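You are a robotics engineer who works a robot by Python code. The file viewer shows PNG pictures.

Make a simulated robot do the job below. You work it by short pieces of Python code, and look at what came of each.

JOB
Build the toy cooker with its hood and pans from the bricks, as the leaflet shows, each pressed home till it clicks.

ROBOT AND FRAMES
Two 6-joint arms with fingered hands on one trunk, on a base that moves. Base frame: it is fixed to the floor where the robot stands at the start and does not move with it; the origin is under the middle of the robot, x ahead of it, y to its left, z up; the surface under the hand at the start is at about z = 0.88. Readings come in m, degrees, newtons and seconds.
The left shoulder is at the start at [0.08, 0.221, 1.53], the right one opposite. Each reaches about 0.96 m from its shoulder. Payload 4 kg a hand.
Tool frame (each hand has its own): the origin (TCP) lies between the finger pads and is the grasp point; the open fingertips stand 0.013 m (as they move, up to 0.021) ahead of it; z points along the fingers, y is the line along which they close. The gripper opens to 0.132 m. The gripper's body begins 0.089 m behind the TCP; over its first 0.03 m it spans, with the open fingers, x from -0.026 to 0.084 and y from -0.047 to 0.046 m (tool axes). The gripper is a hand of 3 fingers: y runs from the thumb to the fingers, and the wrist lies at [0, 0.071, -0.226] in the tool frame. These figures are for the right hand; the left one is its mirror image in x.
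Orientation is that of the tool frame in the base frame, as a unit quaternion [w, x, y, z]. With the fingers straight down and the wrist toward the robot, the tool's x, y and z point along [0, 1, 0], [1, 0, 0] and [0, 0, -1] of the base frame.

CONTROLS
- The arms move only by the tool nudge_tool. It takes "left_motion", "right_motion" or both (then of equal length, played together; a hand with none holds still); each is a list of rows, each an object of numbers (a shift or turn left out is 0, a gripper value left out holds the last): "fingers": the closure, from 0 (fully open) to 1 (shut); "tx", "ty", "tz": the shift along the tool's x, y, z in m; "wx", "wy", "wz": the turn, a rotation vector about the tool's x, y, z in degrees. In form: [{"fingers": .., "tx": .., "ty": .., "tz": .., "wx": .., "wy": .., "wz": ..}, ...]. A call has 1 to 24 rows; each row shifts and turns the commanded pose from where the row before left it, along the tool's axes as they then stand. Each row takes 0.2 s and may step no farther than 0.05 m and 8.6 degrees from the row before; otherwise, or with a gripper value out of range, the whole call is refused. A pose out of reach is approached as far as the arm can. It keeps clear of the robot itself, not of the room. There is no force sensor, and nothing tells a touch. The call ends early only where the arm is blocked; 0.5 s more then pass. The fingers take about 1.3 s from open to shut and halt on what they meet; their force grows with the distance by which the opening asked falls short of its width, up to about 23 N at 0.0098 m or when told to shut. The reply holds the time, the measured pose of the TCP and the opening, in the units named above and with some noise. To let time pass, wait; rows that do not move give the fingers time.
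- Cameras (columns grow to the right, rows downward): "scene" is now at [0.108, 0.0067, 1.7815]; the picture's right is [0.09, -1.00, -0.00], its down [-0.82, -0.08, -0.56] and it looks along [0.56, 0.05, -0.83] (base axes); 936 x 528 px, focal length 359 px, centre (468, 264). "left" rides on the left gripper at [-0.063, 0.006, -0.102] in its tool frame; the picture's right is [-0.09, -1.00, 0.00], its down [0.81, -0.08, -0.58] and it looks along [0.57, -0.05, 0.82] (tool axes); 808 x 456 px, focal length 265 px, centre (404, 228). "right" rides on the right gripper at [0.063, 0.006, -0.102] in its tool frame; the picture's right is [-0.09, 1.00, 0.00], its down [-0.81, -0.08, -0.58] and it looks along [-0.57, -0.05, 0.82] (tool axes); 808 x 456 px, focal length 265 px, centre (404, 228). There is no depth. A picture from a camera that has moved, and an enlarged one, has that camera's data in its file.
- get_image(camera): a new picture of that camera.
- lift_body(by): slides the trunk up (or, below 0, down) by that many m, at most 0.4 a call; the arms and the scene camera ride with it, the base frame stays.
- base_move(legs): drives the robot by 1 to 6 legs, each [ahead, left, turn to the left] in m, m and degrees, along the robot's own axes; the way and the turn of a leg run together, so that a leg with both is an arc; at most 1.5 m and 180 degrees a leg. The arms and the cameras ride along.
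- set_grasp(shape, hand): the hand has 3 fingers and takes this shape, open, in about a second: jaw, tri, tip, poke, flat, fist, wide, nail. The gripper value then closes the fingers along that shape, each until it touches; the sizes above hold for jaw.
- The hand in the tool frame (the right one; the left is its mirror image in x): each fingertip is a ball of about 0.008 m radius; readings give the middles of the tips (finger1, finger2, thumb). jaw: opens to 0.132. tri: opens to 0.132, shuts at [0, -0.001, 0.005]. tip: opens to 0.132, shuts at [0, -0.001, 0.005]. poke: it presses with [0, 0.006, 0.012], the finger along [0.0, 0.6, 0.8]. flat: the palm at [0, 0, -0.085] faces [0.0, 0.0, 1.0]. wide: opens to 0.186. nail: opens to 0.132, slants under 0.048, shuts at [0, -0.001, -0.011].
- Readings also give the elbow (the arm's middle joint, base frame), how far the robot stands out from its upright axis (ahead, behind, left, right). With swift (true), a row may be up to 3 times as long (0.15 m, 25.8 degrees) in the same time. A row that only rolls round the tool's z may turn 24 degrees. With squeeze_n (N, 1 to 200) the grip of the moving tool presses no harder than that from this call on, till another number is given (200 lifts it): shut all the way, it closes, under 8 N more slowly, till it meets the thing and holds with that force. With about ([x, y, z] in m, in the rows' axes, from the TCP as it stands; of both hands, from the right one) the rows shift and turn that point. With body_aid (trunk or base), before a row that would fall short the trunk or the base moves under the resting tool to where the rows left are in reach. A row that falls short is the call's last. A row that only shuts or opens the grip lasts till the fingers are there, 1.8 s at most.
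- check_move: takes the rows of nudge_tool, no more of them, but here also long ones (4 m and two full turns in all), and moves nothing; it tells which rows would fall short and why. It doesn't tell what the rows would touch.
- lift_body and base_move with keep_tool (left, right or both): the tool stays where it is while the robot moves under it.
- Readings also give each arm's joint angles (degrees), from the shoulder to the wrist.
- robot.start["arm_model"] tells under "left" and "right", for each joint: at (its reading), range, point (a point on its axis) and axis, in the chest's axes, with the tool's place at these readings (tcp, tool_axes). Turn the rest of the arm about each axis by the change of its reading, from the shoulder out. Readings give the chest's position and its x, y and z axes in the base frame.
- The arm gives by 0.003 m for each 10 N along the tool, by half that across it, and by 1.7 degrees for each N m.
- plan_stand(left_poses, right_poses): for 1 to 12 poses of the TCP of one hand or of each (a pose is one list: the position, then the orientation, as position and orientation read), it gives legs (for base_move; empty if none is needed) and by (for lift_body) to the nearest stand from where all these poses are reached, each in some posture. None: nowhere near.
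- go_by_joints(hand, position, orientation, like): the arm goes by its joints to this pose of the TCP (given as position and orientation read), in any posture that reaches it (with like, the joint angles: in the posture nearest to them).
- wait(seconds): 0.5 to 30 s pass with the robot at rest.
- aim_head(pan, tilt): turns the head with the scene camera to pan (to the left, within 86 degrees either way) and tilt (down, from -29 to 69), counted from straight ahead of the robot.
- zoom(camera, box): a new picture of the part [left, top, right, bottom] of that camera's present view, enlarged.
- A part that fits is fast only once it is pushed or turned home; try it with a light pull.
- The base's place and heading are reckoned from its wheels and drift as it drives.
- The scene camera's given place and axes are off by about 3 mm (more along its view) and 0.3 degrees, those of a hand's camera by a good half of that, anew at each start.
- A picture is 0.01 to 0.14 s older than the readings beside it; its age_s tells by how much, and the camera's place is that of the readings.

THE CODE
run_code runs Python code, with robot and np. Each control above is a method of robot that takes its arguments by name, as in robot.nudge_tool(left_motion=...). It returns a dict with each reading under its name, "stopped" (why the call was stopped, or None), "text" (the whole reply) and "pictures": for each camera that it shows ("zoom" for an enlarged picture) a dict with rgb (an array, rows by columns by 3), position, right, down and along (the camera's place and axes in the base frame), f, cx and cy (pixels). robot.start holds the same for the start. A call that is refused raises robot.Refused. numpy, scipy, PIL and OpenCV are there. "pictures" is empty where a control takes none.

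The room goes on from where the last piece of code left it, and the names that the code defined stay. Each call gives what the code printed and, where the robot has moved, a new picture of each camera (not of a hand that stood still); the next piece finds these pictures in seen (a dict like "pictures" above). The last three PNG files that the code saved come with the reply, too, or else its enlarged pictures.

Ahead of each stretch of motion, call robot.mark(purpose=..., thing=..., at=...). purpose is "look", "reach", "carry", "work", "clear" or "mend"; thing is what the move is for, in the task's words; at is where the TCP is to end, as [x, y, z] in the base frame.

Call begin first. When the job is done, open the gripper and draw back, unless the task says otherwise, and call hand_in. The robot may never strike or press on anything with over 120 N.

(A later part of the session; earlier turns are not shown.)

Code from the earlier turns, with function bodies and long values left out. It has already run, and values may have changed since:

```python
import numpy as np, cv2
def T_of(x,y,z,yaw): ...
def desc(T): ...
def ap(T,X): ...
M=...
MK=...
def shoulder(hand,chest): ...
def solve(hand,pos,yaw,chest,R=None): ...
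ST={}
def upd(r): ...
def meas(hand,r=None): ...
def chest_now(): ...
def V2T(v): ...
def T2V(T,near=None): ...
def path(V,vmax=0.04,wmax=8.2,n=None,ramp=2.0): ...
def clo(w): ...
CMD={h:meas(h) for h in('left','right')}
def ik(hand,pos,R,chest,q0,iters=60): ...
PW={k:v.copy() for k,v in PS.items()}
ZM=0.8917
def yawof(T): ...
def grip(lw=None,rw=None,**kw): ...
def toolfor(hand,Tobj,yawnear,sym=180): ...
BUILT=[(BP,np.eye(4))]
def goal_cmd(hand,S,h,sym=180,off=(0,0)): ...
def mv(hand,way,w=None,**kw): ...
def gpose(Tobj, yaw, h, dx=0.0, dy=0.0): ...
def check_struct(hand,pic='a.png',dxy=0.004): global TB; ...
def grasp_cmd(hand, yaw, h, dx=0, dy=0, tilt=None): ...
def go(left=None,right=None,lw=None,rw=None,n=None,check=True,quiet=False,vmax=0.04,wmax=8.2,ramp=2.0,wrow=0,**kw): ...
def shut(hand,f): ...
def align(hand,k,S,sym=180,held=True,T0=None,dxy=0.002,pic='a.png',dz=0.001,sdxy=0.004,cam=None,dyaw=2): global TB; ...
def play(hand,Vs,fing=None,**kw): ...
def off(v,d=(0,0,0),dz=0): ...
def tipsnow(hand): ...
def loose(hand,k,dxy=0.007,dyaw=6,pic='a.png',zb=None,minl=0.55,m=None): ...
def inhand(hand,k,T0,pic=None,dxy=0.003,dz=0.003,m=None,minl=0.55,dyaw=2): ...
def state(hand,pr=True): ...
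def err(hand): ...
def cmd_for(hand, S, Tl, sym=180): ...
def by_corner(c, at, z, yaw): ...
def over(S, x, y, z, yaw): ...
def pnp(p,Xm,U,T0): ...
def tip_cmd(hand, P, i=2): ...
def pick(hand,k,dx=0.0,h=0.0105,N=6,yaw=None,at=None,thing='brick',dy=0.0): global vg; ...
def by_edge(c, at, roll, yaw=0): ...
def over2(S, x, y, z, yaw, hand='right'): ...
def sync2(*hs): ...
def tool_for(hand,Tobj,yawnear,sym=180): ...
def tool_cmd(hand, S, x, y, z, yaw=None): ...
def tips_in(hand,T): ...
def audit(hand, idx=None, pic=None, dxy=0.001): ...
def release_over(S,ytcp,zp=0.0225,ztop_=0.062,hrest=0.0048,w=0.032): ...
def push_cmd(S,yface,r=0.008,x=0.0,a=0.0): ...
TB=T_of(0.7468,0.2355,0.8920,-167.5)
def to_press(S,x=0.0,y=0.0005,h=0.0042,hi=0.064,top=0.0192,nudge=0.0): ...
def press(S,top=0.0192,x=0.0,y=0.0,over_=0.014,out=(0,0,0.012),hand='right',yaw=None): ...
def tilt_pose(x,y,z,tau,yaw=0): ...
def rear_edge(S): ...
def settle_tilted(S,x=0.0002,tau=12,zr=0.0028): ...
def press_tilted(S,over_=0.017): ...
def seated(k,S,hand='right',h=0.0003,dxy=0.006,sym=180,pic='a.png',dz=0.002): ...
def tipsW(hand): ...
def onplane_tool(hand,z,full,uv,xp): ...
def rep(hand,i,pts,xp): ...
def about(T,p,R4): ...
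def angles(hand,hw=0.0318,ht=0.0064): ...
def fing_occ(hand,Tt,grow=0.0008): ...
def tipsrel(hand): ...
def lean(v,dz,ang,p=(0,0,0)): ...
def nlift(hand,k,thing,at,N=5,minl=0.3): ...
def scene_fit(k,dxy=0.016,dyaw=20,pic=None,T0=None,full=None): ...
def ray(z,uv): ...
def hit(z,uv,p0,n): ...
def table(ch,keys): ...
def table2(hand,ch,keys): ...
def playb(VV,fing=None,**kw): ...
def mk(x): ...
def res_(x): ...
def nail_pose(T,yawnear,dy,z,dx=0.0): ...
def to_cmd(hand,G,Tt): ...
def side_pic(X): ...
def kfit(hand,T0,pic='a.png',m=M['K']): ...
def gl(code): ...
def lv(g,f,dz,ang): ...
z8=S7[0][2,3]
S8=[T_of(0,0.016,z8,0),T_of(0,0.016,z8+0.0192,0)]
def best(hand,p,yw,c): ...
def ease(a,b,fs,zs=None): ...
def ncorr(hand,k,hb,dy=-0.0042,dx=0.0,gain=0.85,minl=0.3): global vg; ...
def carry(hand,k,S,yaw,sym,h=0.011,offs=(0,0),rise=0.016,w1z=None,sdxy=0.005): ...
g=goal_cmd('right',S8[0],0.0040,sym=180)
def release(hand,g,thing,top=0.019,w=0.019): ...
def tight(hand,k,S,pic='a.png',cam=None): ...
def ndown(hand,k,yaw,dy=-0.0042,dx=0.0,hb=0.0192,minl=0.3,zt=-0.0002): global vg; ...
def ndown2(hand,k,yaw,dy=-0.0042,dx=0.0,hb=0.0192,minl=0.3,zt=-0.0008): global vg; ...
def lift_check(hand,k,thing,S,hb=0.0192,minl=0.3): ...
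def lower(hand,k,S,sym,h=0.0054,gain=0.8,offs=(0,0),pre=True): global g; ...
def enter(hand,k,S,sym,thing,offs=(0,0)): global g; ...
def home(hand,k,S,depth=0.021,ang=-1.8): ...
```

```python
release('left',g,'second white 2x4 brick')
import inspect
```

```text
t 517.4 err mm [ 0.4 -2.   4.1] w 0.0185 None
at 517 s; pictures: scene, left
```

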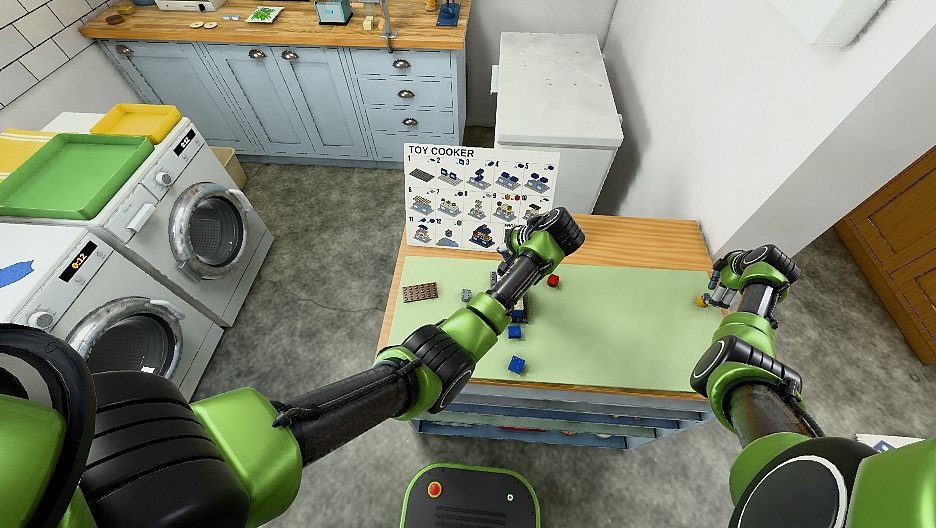

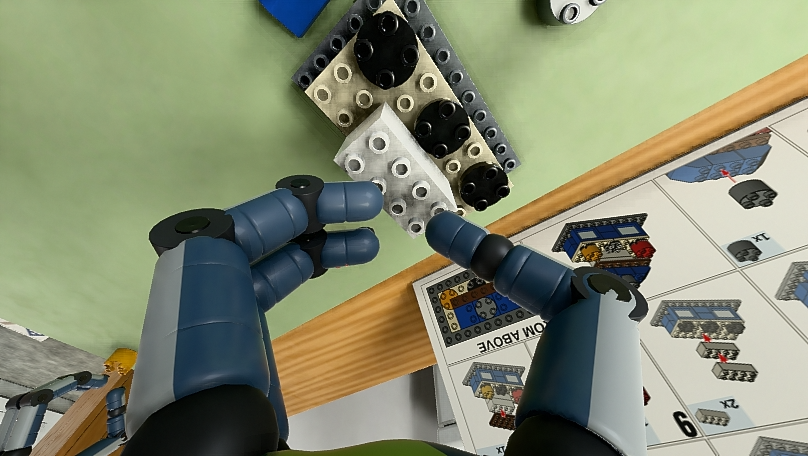

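```python
check_struct('left',pic='b.png');tight('left','Wh2',S8[1])
BUILT.append((M['B24'],S8[1]))
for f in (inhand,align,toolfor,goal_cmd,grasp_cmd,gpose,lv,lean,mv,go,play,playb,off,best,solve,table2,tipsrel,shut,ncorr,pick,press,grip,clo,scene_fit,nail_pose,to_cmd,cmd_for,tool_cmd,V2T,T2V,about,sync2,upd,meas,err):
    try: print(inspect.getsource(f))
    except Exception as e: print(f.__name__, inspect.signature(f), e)
print(MK, {k:desc(v) for k,v in PW.items()})
```

```text
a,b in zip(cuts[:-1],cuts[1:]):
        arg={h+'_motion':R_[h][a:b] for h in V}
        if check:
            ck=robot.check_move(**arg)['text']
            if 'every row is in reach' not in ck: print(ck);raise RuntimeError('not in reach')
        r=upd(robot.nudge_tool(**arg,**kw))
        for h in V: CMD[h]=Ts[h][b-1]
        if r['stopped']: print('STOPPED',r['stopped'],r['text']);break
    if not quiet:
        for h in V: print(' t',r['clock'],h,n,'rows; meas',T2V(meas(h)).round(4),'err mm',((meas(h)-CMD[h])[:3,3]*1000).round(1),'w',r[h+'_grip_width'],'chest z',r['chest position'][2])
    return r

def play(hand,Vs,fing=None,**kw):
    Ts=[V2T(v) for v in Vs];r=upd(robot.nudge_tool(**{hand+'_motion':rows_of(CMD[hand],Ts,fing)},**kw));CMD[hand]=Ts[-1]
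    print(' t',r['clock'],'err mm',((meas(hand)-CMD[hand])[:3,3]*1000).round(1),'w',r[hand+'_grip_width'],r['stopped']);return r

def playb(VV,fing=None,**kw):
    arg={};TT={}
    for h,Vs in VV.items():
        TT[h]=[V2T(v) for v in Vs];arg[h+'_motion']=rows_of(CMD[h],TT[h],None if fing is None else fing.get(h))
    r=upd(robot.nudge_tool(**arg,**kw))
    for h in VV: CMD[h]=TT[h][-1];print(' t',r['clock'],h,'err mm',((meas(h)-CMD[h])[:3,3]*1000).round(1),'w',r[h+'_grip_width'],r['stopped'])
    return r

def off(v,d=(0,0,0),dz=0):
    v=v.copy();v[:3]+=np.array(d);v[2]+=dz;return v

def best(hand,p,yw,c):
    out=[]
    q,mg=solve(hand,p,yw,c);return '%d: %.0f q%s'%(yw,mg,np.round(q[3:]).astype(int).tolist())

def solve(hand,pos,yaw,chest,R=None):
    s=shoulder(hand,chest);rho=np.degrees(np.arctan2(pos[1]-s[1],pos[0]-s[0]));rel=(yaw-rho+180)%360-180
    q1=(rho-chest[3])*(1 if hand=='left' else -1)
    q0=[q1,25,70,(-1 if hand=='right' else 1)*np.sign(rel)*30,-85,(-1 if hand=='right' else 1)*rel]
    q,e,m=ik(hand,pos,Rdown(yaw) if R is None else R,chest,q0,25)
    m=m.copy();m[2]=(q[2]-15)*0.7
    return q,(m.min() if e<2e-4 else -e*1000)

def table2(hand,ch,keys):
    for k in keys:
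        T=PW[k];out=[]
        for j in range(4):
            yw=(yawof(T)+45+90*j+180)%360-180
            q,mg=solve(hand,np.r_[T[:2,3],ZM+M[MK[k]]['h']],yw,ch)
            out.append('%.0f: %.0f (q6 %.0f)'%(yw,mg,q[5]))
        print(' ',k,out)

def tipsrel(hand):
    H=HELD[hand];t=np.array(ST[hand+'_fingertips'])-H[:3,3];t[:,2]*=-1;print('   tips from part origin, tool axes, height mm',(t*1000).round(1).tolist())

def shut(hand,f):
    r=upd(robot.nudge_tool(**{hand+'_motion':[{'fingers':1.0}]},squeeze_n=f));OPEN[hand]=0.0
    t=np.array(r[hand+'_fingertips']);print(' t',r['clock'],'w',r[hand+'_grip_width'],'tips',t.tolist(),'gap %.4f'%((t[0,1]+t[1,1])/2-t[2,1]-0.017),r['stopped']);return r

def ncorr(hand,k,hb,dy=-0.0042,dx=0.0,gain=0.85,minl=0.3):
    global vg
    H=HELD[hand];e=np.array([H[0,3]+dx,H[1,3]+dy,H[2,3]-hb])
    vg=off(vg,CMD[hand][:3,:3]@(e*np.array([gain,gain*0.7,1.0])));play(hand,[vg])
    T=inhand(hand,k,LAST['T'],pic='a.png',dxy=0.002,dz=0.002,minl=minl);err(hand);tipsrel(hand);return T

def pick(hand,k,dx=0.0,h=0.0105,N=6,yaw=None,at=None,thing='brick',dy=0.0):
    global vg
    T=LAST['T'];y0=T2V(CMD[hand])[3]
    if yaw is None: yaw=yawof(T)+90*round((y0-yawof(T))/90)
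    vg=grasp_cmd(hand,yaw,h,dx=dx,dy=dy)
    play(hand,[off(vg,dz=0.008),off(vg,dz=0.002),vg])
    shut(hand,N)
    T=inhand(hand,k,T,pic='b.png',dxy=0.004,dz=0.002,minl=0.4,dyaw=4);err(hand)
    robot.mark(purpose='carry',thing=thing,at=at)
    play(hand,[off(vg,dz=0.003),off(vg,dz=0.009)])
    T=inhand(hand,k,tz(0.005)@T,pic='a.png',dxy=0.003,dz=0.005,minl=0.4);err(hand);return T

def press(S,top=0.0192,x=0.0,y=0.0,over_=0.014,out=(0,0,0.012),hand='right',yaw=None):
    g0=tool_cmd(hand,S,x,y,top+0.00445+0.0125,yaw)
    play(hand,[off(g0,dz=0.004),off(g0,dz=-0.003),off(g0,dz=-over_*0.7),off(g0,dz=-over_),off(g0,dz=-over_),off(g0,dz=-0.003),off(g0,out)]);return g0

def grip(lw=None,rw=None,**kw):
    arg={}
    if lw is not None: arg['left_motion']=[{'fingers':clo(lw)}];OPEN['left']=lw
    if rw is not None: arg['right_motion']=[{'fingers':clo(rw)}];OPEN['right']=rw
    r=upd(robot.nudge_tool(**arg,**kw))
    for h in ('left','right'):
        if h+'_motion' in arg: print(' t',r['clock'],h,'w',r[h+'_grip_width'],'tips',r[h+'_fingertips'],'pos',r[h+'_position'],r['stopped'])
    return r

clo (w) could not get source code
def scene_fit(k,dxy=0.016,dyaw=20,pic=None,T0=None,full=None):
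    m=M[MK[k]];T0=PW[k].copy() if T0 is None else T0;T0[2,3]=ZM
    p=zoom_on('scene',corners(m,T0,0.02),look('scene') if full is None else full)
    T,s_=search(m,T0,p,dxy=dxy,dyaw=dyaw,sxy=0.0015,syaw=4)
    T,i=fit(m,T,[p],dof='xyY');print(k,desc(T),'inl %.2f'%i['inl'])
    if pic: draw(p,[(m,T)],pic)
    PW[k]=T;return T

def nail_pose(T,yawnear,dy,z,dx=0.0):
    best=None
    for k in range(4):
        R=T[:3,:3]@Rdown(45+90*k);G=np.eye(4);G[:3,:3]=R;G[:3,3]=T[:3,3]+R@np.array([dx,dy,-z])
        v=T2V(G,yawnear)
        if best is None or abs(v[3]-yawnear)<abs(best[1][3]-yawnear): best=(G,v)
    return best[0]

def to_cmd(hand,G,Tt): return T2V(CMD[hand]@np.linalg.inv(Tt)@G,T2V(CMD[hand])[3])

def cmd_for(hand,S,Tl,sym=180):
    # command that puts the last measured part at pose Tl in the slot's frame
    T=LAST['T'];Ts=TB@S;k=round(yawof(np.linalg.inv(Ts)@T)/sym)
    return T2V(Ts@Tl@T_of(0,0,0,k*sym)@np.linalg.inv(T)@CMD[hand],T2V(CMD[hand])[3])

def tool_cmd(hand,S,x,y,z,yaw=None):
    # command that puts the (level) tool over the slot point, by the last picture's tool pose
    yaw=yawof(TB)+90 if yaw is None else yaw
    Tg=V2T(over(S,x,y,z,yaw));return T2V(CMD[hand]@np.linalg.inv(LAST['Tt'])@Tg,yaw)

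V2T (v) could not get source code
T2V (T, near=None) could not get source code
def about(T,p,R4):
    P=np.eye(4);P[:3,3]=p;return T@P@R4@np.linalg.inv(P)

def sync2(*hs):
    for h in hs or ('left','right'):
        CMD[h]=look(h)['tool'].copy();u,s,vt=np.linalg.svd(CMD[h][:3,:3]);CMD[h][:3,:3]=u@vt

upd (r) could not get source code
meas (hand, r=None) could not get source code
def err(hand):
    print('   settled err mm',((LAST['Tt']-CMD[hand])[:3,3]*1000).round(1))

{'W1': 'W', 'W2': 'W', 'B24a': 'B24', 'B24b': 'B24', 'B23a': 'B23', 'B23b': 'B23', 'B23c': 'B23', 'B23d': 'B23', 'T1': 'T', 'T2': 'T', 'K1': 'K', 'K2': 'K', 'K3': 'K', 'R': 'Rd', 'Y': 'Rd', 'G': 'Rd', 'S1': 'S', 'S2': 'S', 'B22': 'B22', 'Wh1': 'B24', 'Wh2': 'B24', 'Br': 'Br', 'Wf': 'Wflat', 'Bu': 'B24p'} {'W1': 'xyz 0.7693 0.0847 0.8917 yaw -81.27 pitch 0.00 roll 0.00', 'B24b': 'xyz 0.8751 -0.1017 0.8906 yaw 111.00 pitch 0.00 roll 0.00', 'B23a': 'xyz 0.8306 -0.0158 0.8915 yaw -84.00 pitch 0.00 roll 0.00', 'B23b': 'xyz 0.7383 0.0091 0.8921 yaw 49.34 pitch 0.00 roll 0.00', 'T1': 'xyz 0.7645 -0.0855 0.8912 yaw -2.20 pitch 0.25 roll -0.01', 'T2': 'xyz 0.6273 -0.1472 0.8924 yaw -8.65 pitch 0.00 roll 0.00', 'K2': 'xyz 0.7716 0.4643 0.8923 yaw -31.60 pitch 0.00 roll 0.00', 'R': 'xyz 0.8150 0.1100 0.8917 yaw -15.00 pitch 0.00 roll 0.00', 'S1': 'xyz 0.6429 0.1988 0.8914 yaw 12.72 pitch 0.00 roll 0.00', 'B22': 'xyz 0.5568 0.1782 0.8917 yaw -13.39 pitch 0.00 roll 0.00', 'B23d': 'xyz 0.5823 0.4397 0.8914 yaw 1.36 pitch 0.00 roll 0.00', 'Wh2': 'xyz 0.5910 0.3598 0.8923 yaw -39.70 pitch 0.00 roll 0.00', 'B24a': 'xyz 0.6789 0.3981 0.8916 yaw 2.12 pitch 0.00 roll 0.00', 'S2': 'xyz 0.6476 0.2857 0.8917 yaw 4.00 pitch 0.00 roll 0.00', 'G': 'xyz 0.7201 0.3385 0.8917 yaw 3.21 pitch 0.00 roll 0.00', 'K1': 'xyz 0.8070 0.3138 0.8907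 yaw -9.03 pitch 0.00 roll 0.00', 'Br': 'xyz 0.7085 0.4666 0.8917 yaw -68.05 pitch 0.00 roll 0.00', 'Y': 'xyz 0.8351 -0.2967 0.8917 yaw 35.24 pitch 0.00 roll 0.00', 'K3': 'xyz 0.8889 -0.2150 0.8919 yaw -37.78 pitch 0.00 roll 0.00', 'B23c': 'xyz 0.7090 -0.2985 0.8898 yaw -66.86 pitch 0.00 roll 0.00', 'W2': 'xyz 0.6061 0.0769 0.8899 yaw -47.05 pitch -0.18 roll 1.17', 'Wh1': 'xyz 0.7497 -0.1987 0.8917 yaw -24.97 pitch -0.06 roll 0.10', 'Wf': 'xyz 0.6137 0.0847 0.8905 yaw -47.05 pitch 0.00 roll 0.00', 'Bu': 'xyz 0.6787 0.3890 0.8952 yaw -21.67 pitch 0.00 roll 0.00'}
at 517 s; pictures: b.png, a.png
```

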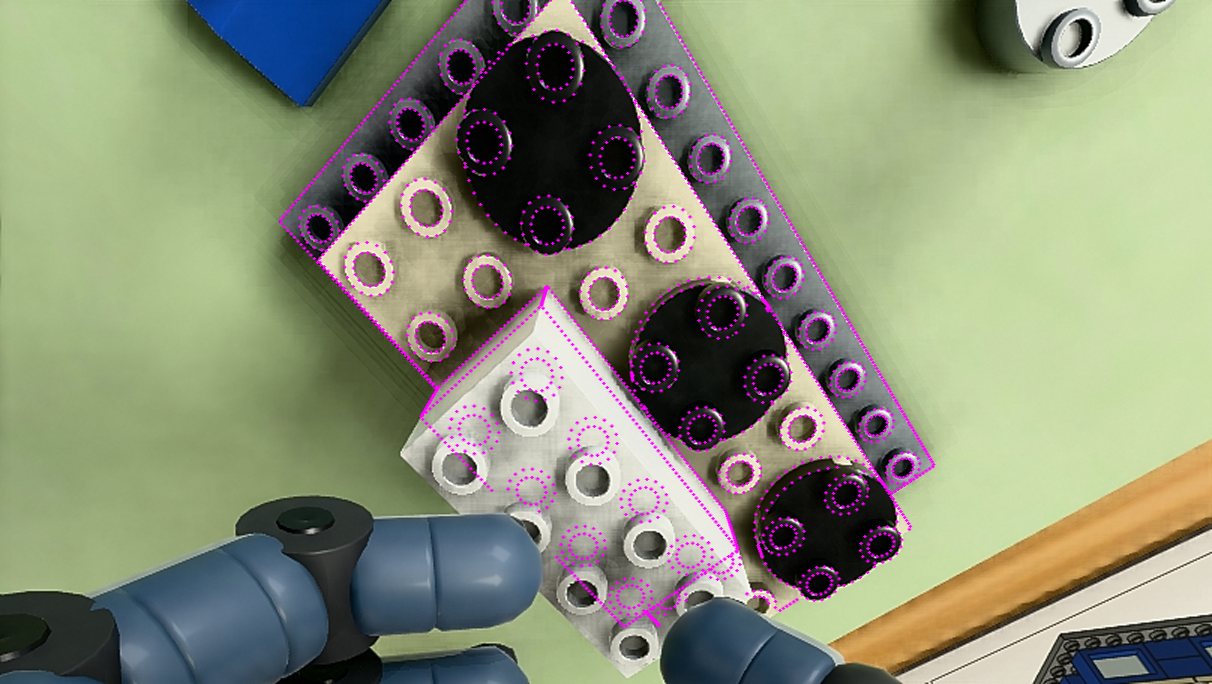

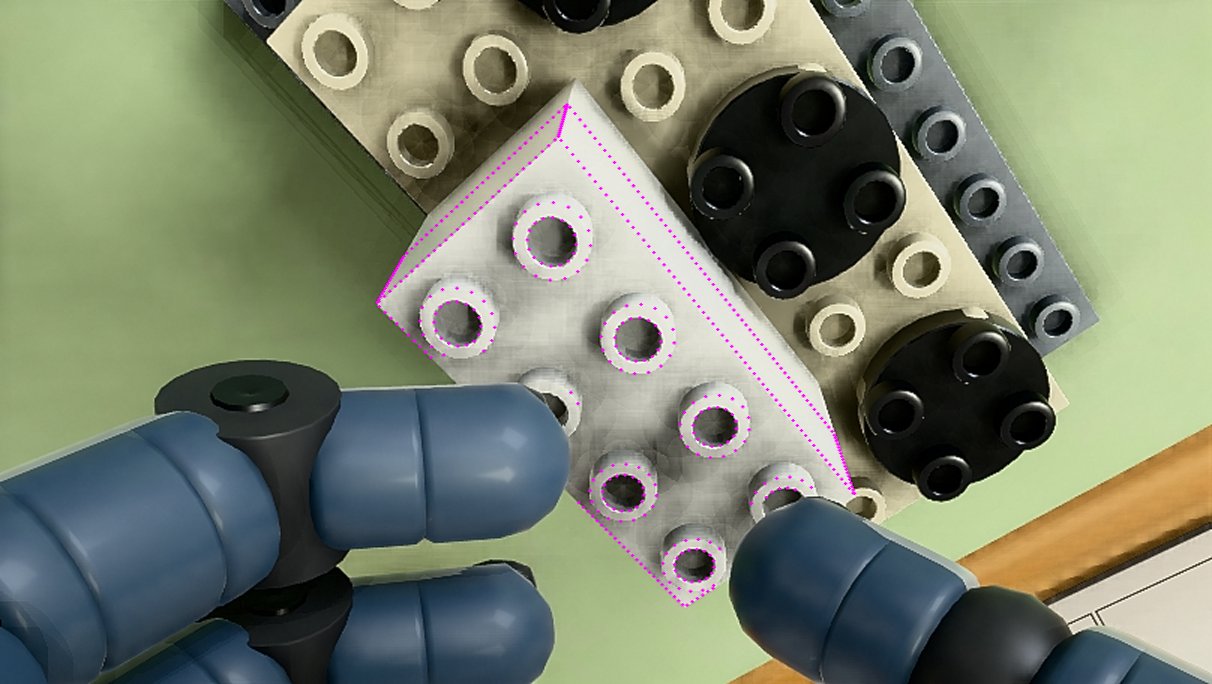

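```python
check_struct('left',pic=None);tight('left','Wh2',S8[1],pic=None)
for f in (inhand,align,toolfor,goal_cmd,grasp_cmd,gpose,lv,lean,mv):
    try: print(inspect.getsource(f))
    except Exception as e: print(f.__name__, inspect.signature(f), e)
from PIL import Image
z=robot.zoom(camera='scene',box=[400,180,570,256])['pictures']['zoom']['rgb'];Image.fromarray(z).save('a.png')
z=robot.zoom(camera='left',box=[400,100,808,456])['pictures']['zoom']['rgb'];Image.fromarray(z[::-1,::-1]).save('b.png')
```

```text
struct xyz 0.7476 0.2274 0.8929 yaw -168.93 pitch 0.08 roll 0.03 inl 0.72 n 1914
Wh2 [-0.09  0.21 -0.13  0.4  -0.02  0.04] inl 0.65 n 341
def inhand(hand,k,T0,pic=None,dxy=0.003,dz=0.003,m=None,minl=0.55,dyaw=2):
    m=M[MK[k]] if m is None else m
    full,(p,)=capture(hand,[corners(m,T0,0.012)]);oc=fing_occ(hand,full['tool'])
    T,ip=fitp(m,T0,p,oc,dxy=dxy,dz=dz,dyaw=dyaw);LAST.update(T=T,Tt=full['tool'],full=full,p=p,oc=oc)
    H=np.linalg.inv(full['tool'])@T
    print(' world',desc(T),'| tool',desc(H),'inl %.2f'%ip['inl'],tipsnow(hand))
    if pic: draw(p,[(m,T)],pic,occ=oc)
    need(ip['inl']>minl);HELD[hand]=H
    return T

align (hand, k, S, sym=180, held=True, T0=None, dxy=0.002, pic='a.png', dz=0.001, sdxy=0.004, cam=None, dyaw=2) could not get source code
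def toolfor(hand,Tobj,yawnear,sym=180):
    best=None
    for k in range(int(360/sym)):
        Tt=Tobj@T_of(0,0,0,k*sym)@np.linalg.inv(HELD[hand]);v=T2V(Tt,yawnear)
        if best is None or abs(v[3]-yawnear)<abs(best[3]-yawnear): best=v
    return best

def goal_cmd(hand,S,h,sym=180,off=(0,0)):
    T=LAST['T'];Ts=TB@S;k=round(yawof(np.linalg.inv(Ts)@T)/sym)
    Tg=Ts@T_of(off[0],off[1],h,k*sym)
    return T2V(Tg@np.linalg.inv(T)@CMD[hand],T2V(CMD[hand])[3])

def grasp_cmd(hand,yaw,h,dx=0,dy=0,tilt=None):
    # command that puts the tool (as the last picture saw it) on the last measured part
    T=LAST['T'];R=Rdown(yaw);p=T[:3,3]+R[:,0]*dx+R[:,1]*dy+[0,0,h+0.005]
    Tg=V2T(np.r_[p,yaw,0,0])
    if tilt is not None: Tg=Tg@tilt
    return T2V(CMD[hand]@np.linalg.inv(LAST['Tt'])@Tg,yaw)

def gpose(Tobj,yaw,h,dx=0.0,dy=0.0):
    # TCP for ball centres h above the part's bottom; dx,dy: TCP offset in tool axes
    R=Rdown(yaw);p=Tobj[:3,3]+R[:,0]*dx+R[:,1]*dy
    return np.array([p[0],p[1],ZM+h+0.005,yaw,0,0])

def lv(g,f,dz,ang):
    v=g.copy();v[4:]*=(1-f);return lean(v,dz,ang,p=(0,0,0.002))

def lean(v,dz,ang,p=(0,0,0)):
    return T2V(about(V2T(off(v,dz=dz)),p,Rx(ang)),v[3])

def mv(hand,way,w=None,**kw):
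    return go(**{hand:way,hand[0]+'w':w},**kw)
at 517 s; pictures: a.png, b.png
```

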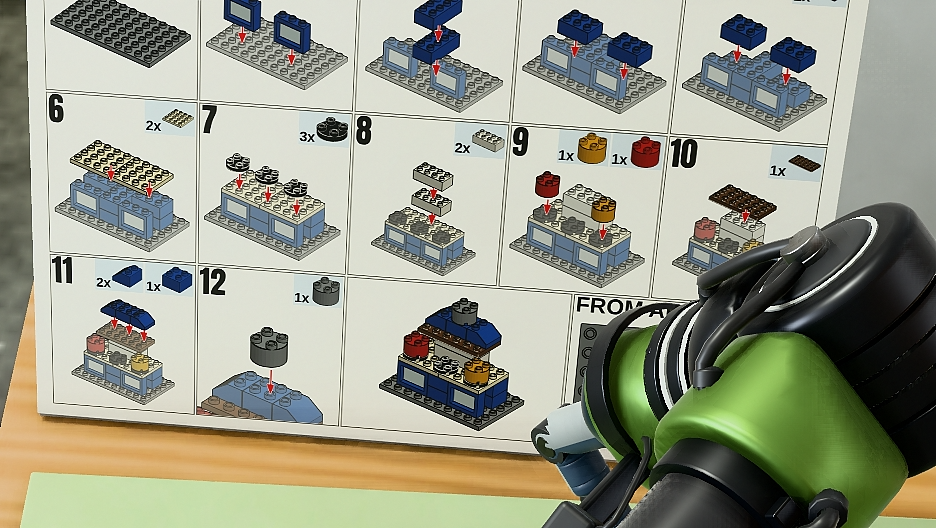

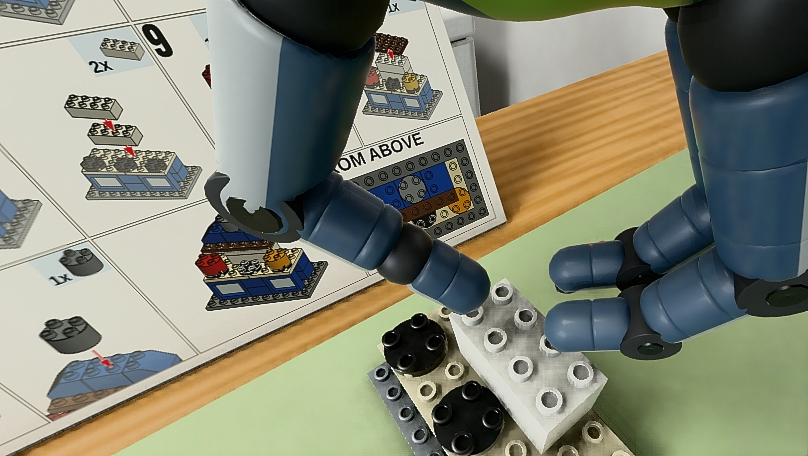

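```python
S9={'Y':T_of(0.048,-0.016,z8+0.0064,0),'R':T_of(-0.048,-0.016,z8+0.0064,0)}
SBr=T_of(0,0.008,z8+0.0384,0);SB22=T_of(0,0.016,z8+0.0448,0);SG=T_of(0,0.016,z8+0.064,0)
print(chest_now(), {k:(v if np.isscalar(v) else type(v).__name__) for k,v in M['S'].items()})
print([ (j['range']) for j in robot.start['arm_model']['left']['joints']] if 'joints' in robot.start['arm_model']['left'] else robot.start['arm_model']['left'])
def wp(S,h,x=0,y=0): return ap(TB@S,np.array([[x,y,h]]))[0]
def pk(k,h): return np.r_[PW[k][:2,3],ZM+h]
jobs=[('right','Ypick',pk('Y',0.0192),[170]),('right','Yplace',wp(S9['Y'],0.03),[-124,-34]),('right','Rpick',pk('R',0.0192),[-60,-150]),('right','Rplace',wp(S9['R'],0.03),[-34,-124]),
('right','S1pick',pk('S1',0.014),[-78,102]),('right','S-place',wp(SB22,0.035,-0.032),[-79]),('right','S2pick',pk('S2',0.014),[94]),('right','S+place',wp(SB22,0.035,0.032),[-79,101]),
('right','B22pick',pk('B22',0.0192),[-58,-148]),('right','B22place',wp(SB22,0.035),[-34,-124]),
('left','Brpick',pk('Br',0.0064),[157,-113]),('left','Brplace',wp(SBr,0.02),[-124]),('left','B22pick',pk('B22',0.0192),[-148,122]),('left','B22place',wp(SB22,0.035),[-124,146]),
('left','S2pick',pk('S2',0.014),[94]),('left','S1pick',pk('S1',0.014),[-78,102]),('left','S+place',wp(SB22,0.035,0.032),[-79,101]),('left','Gpick',pk('G',0.0192),[-132,138]),('left','Gplace',wp(SG,0.035),[-124,146])]
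c0=chest_now()
for hand,nm,p,ys in jobs:
    for y in ys:
        out=[]
        for zc in (1.47,1.51,1.56,1.62):
            c=np.array(c0,float).copy();c[2]=zc;out.append(best(hand,p,y,c))
        print(hand,nm,out)
```

```text
(0.1499, 0.2168, 1.5133, np.float64(6.493941853608865)) {'kind': 'slope', 'nx': 2, 'ny': 2, 'h': 0.0192}
{'at': [0.0, 36.6, 0.0, 56.79, 0.0, -104.58, 0.0], 'range': [[-107.0, 107.0], [-66.0, 124.0], [0.0, 0.0], [2.0, 147.0], [-164.0, 164.0], [-115.0, 115.0], [-172.0, 172.0]], 'point': [[0.0737, 0.2207, 0.1041], [0.0741, 0.2207, 0.0005], [0.1415, 0.2207, -0.0896], [0.3292, 0.2207, -0.277], [0.4408, 0.2207, -0.308], [0.6729, 0.2207, -0.2933], [0.6596, 0.2207, -0.362]], 'axis': [[-0.0039, -0.0001, 1.0], [0.0, -1.0, -0.0001], [0.0, 0.0, 0.0], [0.0, -1.0, -0.0001], [-0.998, 0.0, -0.063], [0.0, -1.0, -0.0002], [0.1903, -0.0002, 0.9817]], 'slides': [False, False, False, False, False, False, False], 'tcp': [0.7206, 0.2207, -0.5249], 'tool_axes': [[0.0, 1.0, 0.0002], [0.8744, -0.0001, 0.4852], [0.4852, 0.0001, -0.8744]]}
right Ypick ['170: 18 q[16, -50, 154]', '170: 17 q[19, -42, 151]', '170: -6 q[31, -24, 137]', '170: -38 q[43, -16, 123]']
right Yplace ['-124: 23 q[21, -78, 149]', '-124: 26 q[22, -72, 146]', '-124: 29 q[23, -65, 143]', '-124: 34 q[26, -55, 138]']
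right Yplace ['-34: -9 q[39, -124, 72]', '-34: -4 q[37, -119, 67]', '-34: 3 q[34, -112, 62]', '-34: 13 q[32, -102, 55]']
right Rpick ['-60: 13 q[36, -102, 67]', '-60: 12 q[35, -94, 61]', '-60: -11 q[36, -80, 52]', '-60: -37 q[37, -72, 48]']
right Rpick ['-150: 18 q[16, -60, 154]', '-150: 20 q[18, -54, 152]', '-150: 24 q[20, -45, 148]', '-150: 16 q[28, -31, 138]']
right Rplace ['-34: 1 q[34, -114, 61]', '-34: 8 q[33, -107, 56]', '-34: -5 q[31, -92, 47]', '-34: -26 q[31, -84, 44]']
right Rplace ['-124: 28 q[23, -73, 144]', '-124: 30 q[24, -67, 142]', '-124: 34 q[26, -59, 138]', '-124: 26 q[30, -49, 131]']
right S1pick ['-78: 20 q[40, -95, 101]', '-78: 25 q[40, -90, 97]', '-78: 31 q[40, -84, 91]', '-78: 34 q[42, -75, 84]']
right S1pick ['102: 3 q[-40, -112, -78]', '102: 8 q[-38, -107, -74]', '102: 15 q[-37, -100, -68]', '102: 25 q[-36, -90, -61]']
right S-place ['-79: 13 q[41, -102, 105]', '-79: 17 q[40, -98, 101]', '-79: 23 q[40, -92, 96]', '-79: 26 q[40, -83, 89]']
right S2pick ['94: -2 q[-35, -117, -62]', '94: 4 q[-33, -111, -58]', '94: 12 q[-31, -103, -52]', '94: 3 q[-31, -85, -42]']
right S+place ['-79: 8 q[42, -107, 110]', '-79: 13 q[41, -102, 106]', '-79: 19 q[40, -96, 100]', '-79: 27 q[40, -88, 94]']
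right S+place ['101: -5 q[-44, -120, -91]', '101: -0 q[-42, -115, -86]', '101: 6 q[-40, -109, -81]', '101: 14 q[-38, -101, -74]']
right B22pick ['-58: 6 q[41, -109, 88]', '-58: 11 q[40, -104, 84]', '-58: 17 q[39, -98, 78]', '-58: 26 q[39, -89, 72]']
right B22pick ['-148: -4 q[2, -63, 176]', '-148: -4 q[3, -56, 176]', '-148: -4 q[3, -48, 176]', '-148: -3 q[4, -38, 175]']
right B22place ['-34: -13 q[39, -128, 69]', '-34: -8 q[36, -123, 65]', '-34: -1 q[34, -116, 59]', '-34: 9 q[31, -106, 53]']
right B22place ['-124: 26 q[24, -84, 146]', '-124: 28 q[24, -78, 144]', '-124: 32 q[25, -71, 140]', '-124: 37 q[27, -62, 135]']
left Brpick ['157: 25 q[21, -64, 147]', '157: 27 q[22, -58, 145]', '157: 32 q[24, -50, 140]', '157: 29 q[30, -39, 133]']
left Brpick ['-113: 31 q[-38, -84, -108]', '-113: 36 q[-39, -79, -104]', '-113: 33 q[-40, -71, -98]', '-113: 20 q[-44, -61, -88]']
left Brplace ['-124: 18 q[-40, -97, -103]', '-124: 22 q[-40, -93, -99]', '-124: 28 q[-40, -86, -93]', '-124: 15 q[-41, -76, -84]']
left B22pick ['-148: 24 q[-39, -91, -107]', '-148: 29 q[-39, -86, -103]', '-148: 35 q[-39, -80, -97]', '-148: 35 q[-41, -71, -90]']
left B22pick ['122: 19 q[17, -67, 153]', '122: 21 q[18, -61, 151]', '122: 24 q[20, -53, 148]', '122: 30 q[24, -43, 142]']
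left B22place ['-124: 15 q[-40, -100, -104]', '-124: 20 q[-40, -95, -100]', '-124: 26 q[-40, -89, -95]', '-124: 19 q[-41, -79, -87]']
left B22place ['146: 4 q[8, -74, 168]', '146: 5 q[9, -68, 167]', '146: 6 q[9, -60, 166]', '146: 8 q[11, -50, 164]']
left S2pick ['94: 27 q[38, -88, 108]', '94: 32 q[39, -83, 104]', '94: 39 q[40, -76, 98]', '94: 29 q[42, -67, 90]']
left S1pick ['-78: -4 q[-30, -119, -52]', '-78: 2 q[-28, -113, -48]', '-78: 13 q[-27, -102, -42]', '-78: -14 q[-26, -84, -34]']
left S1pick ['102: 39 q[33, -76, 123]', '102: 44 q[34, -71, 119]', '102: 38 q[36, -64, 114]', '102: 27 q[41, -54, 105]']
left S+place ['-79: -10 q[-36, -125, -64]', '-79: -5 q[-34, -120, -60]', '-79: 3 q[-31, -112, -55]', '-79: 2 q[-29, -96, -45]']
left S+place ['101: 25 q[34, -90, 126]', '101: 30 q[34, -85, 123]', '101: 37 q[35, -78, 119]', '101: 34 q[37, -70, 112]']
left Gpick ['-132: 34 q[-36, -81, -113]', '-132: 39 q[-37, -76, -109]', '-132: 32 q[-39, -69, -103]', '-132: 19 q[-44, -58, -93]']
left Gpick ['138: 30 q[24, -67, 142]', '138: 33 q[25, -61, 139]', '138: 37 q[27, -53, 135]', '138: 26 q[33, -42, 126]']
left Gplace ['-124: 13 q[-41, -102, -106]', '-124: 18 q[-40, -97, -102]', '-124: 24 q[-40, -91, -97]', '-124: 23 q[-40, -83, -89]']
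left Gplace ['146: 4 q[8, -76, 168]', '146: 4 q[9, -71, 168]', '146: 6 q[9, -63, 166]', '146: 8 q[10, -53, 164]']
at 517 s; pictures: none, as the robot has not moved
```

```python
print({k:(v if np.isscalar(v) else type(v).__name__) for k,v in M['Br'].items()})
T=scene_fit('Br',dxy=0.006,dyaw=6,pic='b.png')
yb=yawof(T)-135
vb=gpose(T,yb,0.0064+0.0105,dx=0.00566,dy=0.00146)
v0=T2V(CMD['left'],-124);print(v0.round(4),vb.round(4))
w1=v0*0.8+vb*0.2;w1[2]=v0[2]+0.012
w2=v0*0.3+vb*0.7;w2[2]=0.975
robot.mark(purpose='reach',thing='brown 3x6 plate',at=[float(x) for x in vb[:3]])
mv('left',[w1,w2,vb],w=0.017)
loose('right','Y')
```

```text
{'kind': 'box', 'nx': 6, 'ny': 3, 'h': 0.0064}
Br xyz 0.7084 0.4665 0.8917 yaw -67.97 pitch 0.00 roll 0.00 inl 0.63
[   0.7522    0.2157    1.0024 -123.9692    0.        0.    ] [   0.7049    0.4618    0.9136 -202.9725    0.        0.    ]
left hand would fall short: row 8, 9, 10, 11 (row 8: joint 6 at its end (1 is at the shoulder); short by 0.01 m and 3.0 degrees; another posture of the arm reaches the last pose; with body_aid the robot looks for a place from which the rows are in reach)
left fingertips at the last pose, as now bent (base frame): [[0.694, 0.478, 0.927], [0.684, 0.456, 0.927], [0.722, 0.453, 0.928]]
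Traceback (most recent call last):
  File "code324", line 9, in <module>
    mv('left',[w1,w2,vb],w=0.017)
    ~~^^^^^^^^^^^^^^^^^^^^^^^^^^^
  File "code34", line 7, in mv
    return go(**{hand:way,hand[0]+'w':w},**kw)
  File "code49", line 18, in go
    if 'every row is in reach' not in ck: print(ck);raise RuntimeError('not in reach')
                                                    ^^^^^^^^^^^^^^^^^^^^^^^^^^^^^^^^^^
RuntimeError: not in reach
at 517 s; pictures: scene, b.png
```

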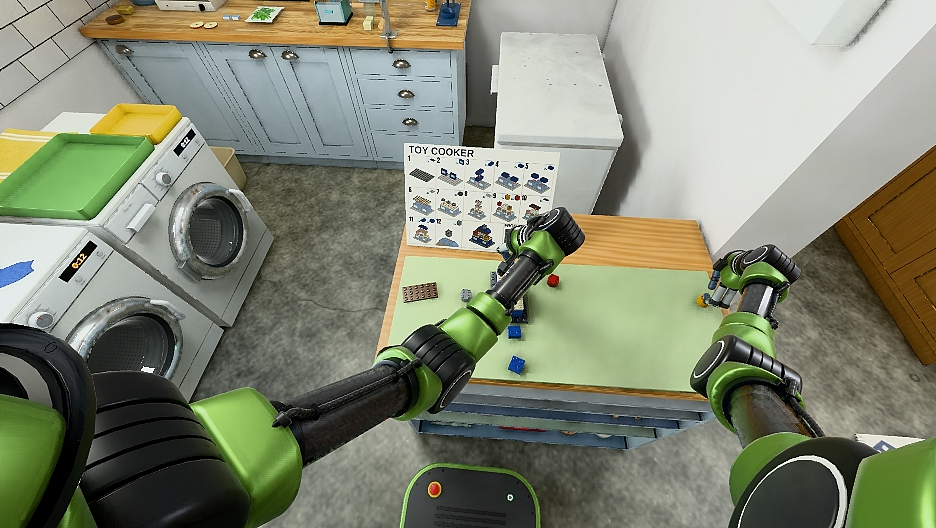

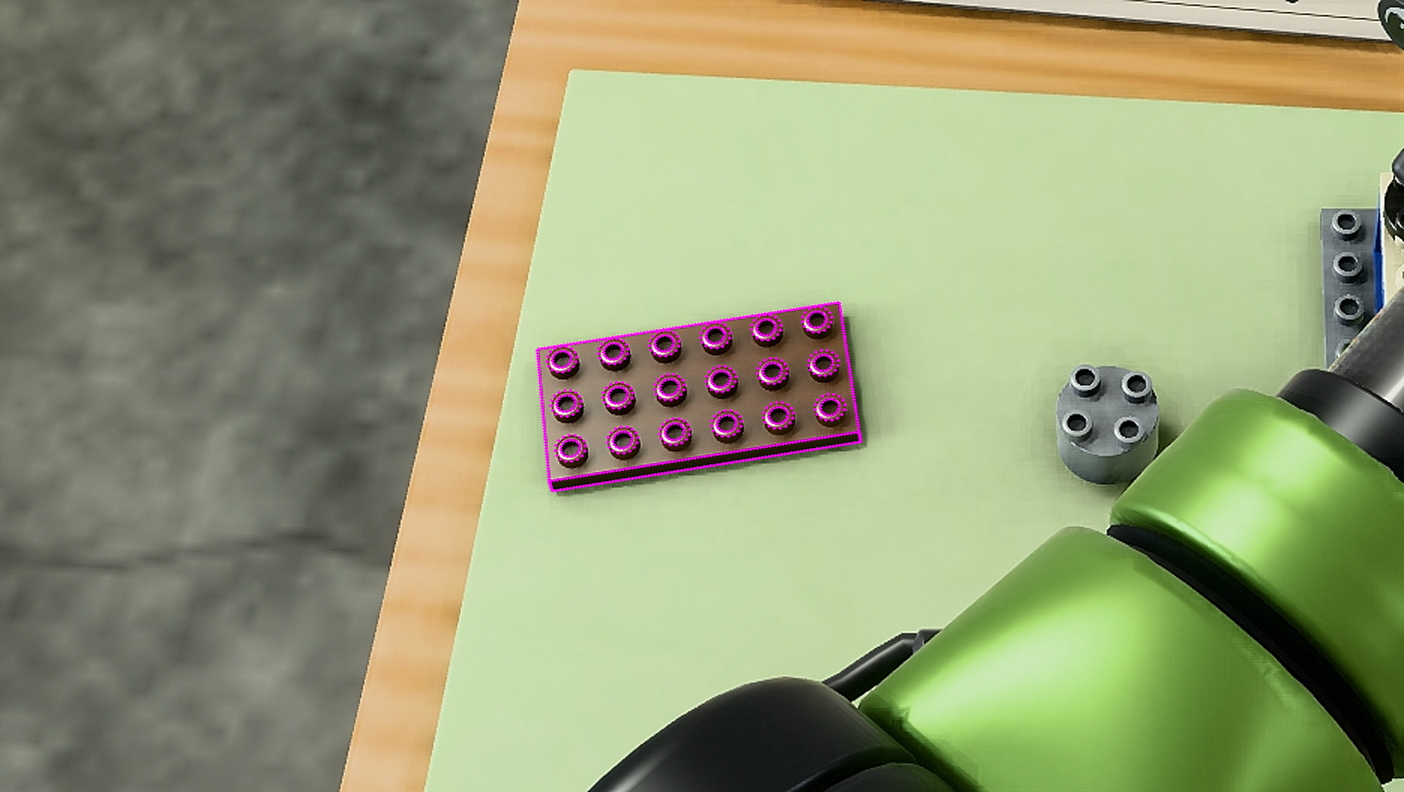

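```python
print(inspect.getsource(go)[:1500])
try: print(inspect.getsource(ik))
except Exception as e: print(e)
for hand,nm,p,ys in [('left','Brpick',pk('Br',0.0064),[67]),('left','Brplace',wp(SBr,0.0064,0,0.008),[146,56]),('left','B22place',wp(SB22,0.0192),[146,56]),('left','Gplace',wp(SG,0.0192),[146,56]),('left','Gpick',pk('G',0.0192),[48])]:
    for y in ys:
        print(hand,nm,[best(hand,p,y,np.r_[c0[:2],zc,c0[3]]) for zc in (1.51,1.54,1.57,1.6)])
```

```text
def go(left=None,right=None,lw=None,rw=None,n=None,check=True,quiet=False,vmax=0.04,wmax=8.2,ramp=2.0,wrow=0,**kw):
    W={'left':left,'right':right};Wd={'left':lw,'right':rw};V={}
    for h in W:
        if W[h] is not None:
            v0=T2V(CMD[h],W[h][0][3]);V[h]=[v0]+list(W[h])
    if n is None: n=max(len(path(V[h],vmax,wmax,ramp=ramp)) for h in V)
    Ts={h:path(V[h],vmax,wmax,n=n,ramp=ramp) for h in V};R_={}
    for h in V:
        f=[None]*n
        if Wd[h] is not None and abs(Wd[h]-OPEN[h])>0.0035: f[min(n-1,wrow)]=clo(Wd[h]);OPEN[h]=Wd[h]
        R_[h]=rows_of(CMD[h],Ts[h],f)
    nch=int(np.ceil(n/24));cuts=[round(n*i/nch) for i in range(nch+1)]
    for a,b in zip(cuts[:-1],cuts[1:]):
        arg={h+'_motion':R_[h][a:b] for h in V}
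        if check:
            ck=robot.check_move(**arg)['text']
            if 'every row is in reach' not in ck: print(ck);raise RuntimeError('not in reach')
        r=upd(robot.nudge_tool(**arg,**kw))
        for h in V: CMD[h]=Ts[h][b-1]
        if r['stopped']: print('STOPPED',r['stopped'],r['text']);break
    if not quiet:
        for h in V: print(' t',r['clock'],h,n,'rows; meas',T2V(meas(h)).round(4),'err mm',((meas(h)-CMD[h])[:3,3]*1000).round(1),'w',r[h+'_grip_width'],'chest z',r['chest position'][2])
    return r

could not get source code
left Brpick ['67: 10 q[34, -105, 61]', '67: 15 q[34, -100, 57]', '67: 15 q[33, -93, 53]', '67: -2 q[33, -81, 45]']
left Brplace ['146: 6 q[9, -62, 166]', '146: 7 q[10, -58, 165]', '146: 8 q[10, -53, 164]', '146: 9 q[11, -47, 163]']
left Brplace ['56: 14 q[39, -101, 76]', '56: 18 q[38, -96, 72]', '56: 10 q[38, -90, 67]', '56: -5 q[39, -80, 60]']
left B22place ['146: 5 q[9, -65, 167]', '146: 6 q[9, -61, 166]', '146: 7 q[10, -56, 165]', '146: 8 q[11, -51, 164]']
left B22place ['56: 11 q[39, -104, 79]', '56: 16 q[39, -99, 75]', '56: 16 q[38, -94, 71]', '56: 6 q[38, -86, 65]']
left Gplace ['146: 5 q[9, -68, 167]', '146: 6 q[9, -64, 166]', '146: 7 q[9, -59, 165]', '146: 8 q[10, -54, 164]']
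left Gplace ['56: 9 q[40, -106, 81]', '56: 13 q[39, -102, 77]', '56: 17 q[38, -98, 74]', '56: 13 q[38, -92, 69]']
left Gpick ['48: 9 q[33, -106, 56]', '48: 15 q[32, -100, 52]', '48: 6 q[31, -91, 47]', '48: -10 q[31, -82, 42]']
at 517 s; pictures: none, as the robot has not moved
```

```python
from scipy.spatial.transform import Rotation as Rot_
def tilted(hand,v,tilt):
    s=shoulder(hand,chest_now());rho=np.arctan2(v[1]-s[1],v[0]-s[0]);ax=np.array([np.sin(rho),-np.cos(rho),0])
    T=V2T(v);T[:3,:3]=Rot_.from_rotvec(ax*np.radians(tilt)).as_matrix()@T[:3,:3]
    return T2V(T,v[3])
def jq(hand,v):
    T=V2T(v);q,mg=solve(hand,T[:3,3],v[3],chest_now(),R=T[:3,:3]);return np.round(q).astype(int).tolist(),round(float(mg),1)
def dry(hand,way,start=None):
    v0=T2V(CMD[hand],way[0][3]);Ts=path([v0]+list(way),0.04,8.2,ramp=2.0);print(len(Ts),'rows')
    vp=v0[3]
    for i,T in enumerate(Ts):
        v=T2V(T,vp);vp=v[3]
        if i%2==0 or i==len(Ts)-1: print(i,v.round(3).tolist(),jq(hand,v))
T=PW['Br'];yb=yawof(T)+135
vb=gpose(T,yb,0.0064+0.0105,dx=0.00566,dy=-0.00986)
v0=T2V(CMD['left'],-124)
way=[]
for f,fp,z,tl in ((0.2,0.1,1.025,8),(0.4,0.35,1.025,26),(0.6,0.65,1.0,27),(0.8,0.9,0.96,15)):
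    v=v0*(1-fp)+vb*fp;v[3]=v0[3]*(1-f)+vb[3]*f;v[2]=z;way.append(tilted('left',v,tl))
way.append(vb)
print(V2T(way[1])[:3,2]);dry('left',way)
```

```text
[ 0.42338108 -0.11365618 -0.89879405]
26 rows
0 [0.752, 0.217, 1.006, -119.996, -0.244, -0.376] ([-36, 35, 61, -40, -94, -95], 20.7)
2 [0.75, 0.225, 1.018, -104.244, -1.32, -2.922] ([-35, 36, 62, -40, -103, -82], 12.0)
4 [0.747, 0.237, 1.025, -88.736, -2.545, -6.682] ([-34, 35, 66, -38, -110, -70], 4.6)
6 [0.744, 0.254, 1.025, -74.073, -4.168, -12.796] ([-32, 31, 72, -34, -115, -56], 0.2)
8 [0.739, 0.278, 1.025, -60.332, -5.981, -20.935] ([-29, 25, 82, -29, -116, -43], -1.2)
10 [0.733, 0.306, 1.025, -45.036, -6.713, -25.309] ([-25, 21, 88, -21, -118, -30], -3.4)
12 [0.726, 0.337, 1.016, -28.812, -5.607, -26.291] ([-20, 19, 89, -12, -121, -17], -5.6)
14 [0.719, 0.369, 1.003, -12.503, -3.914, -26.741] ([-15, 17, 90, -3, -121, -4], -5.6)
16 [0.713, 0.398, 0.988, 3.507, -2.313, -24.669] ([-10, 17, 89, 6, -121, 9], -5.6)
18 [0.707, 0.423, 0.972, 18.594, -0.783, -18.989] ([-6, 19, 84, 15, -121, 21], -6.1)
20 [0.704, 0.44, 0.955, 33.595, -0.221, -13.321] ([-3, 20, 78, 23, -119, 34], -4.2)
22 [0.701, 0.452, 0.937, 48.568, -0.072, -7.682] ([0, 22, 71, 29, -115, 47], -0.2)
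24 [0.7, 0.459, 0.918, 63.358, -0.003, -1.588] ([2, 24, 64, 34, -110, 60], 5.5)
25 [0.699, 0.46, 0.914, 67.027, 0.0, 0.0] ([2, 25, 62, 35, -108, 63], 7.2)
at 517 s; pictures: none, as the robot has not moved
```

```python
def auto_tilt(hand,v,want=5.0):
    for tl in range(0,60,2):
        vv=tilted(hand,v,tl);q,mg=jq(hand,vv)
        if abs(q[4])<=115-want: return vv,tl
    return vv,tl
way=[]
for f,fp,z in ((0.15,0.08,1.022),(0.3,0.25,1.028),(0.5,0.55,1.012),(0.7,0.82,0.975),(0.86,0.95,0.942)):
    v=v0*(1-fp)+vb*fp;v[3]=v0[3]*(1-f)+vb[3]*f;v[2]=z;vv,tl=auto_tilt('left',v,6);way.append(vv);print(tl,end=' ')
way.append(vb);dry('left',way)
```

```text
0 30 40 36 24 28 rows
0 [0.752, 0.218, 1.006, -119.974, 0.0, 0.0] ([-36, 35, 61, -40, -94, -95], 20.6)
2 [0.75, 0.228, 1.018, -103.993, 0.0, 0.0] ([-35, 38, 58, -40, -104, -83], 10.9)
4 [0.746, 0.242, 1.024, -88.816, -1.034, -2.758] ([-33, 37, 61, -38, -112, -71], 3.3)
6 [0.743, 0.256, 1.027, -79.329, -5.302, -14.839] ([-32, 28, 76, -35, -112, -60], 3.5)
8 [0.74, 0.272, 1.028, -69.415, -8.724, -26.918] ([-30, 20, 88, -32, -108, -48], 6.7)
10 [0.734, 0.299, 1.025, -54.505, -8.627, -33.843] ([-27, 16, 94, -26, -108, -34], 6.7)
12 [0.727, 0.33, 1.018, -38.634, -7.791, -38.36] ([-23, 12, 98, -18, -108, -22], 7.3)
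14 [0.721, 0.361, 1.008, -22.295, -6.54, -39.243] ([-18, 10, 99, -9, -108, -11], 6.6)
16 [0.714, 0.392, 0.992, -5.801, -4.131, -37.995] ([-12, 9, 98, 0, -109, 0], 6.3)
18 [0.709, 0.417, 0.974, 10.515, -1.974, -35.816] ([-7, 8, 96, 9, -108, 11], 7.1)
20 [0.705, 0.435, 0.958, 26.047, -0.558, -31.102] ([-3, 10, 92, 17, -108, 23], 7.2)
22 [0.702, 0.448, 0.942, 40.45, 0.127, -23.908] ([-1, 13, 86, 25, -108, 35], 6.9)
24 [0.7, 0.455, 0.928, 53.379, 0.114, -14.552] ([1, 17, 78, 31, -108, 48], 6.6)
26 [0.699, 0.459, 0.916, 64.499, 0.036, -3.093] ([2, 23, 66, 34, -108, 60], 6.8)
27 [0.699, 0.46, 0.914, 67.027, 0.0, 0.0] ([2, 25, 62, 35, -108, 63], 7.2)
at 517 s; pictures: none, as the robot has not moved
```

```python
robot.mark(purpose='reach',thing='brown 3x6 plate',at=[float(x) for x in vb[:3]])
mv('left',way,w=0.017)
loose('left','Br',pic='b.png',minl=0.4)
loose('right','Y')
```

```text
t 524.1 left 28 rows; meas [ 0.7001  0.4594  0.9153 67.1554  0.      0.    ] err mm [ 0.7 -0.2  1.7] w 0.0186 chest z 1.5127
  Br xyz 0.7093 0.4699 0.8908 yaw -68.03 pitch 0.00 roll 0.00 | tool xyz -0.0053 0.0135 0.0232 yaw -134.72 pitch -0.02 roll 179.82 inl 0.87
  Y xyz 0.8364 -0.2947 0.8915 yaw 34.93 pitch 0.00 roll 0.00 | tool xyz 0.0008 0.0063 0.0351 yaw -134.88 pitch -0.24 roll -179.82 inl 0.73
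at 524 s; pictures: scene, left, b.png, a.png
```

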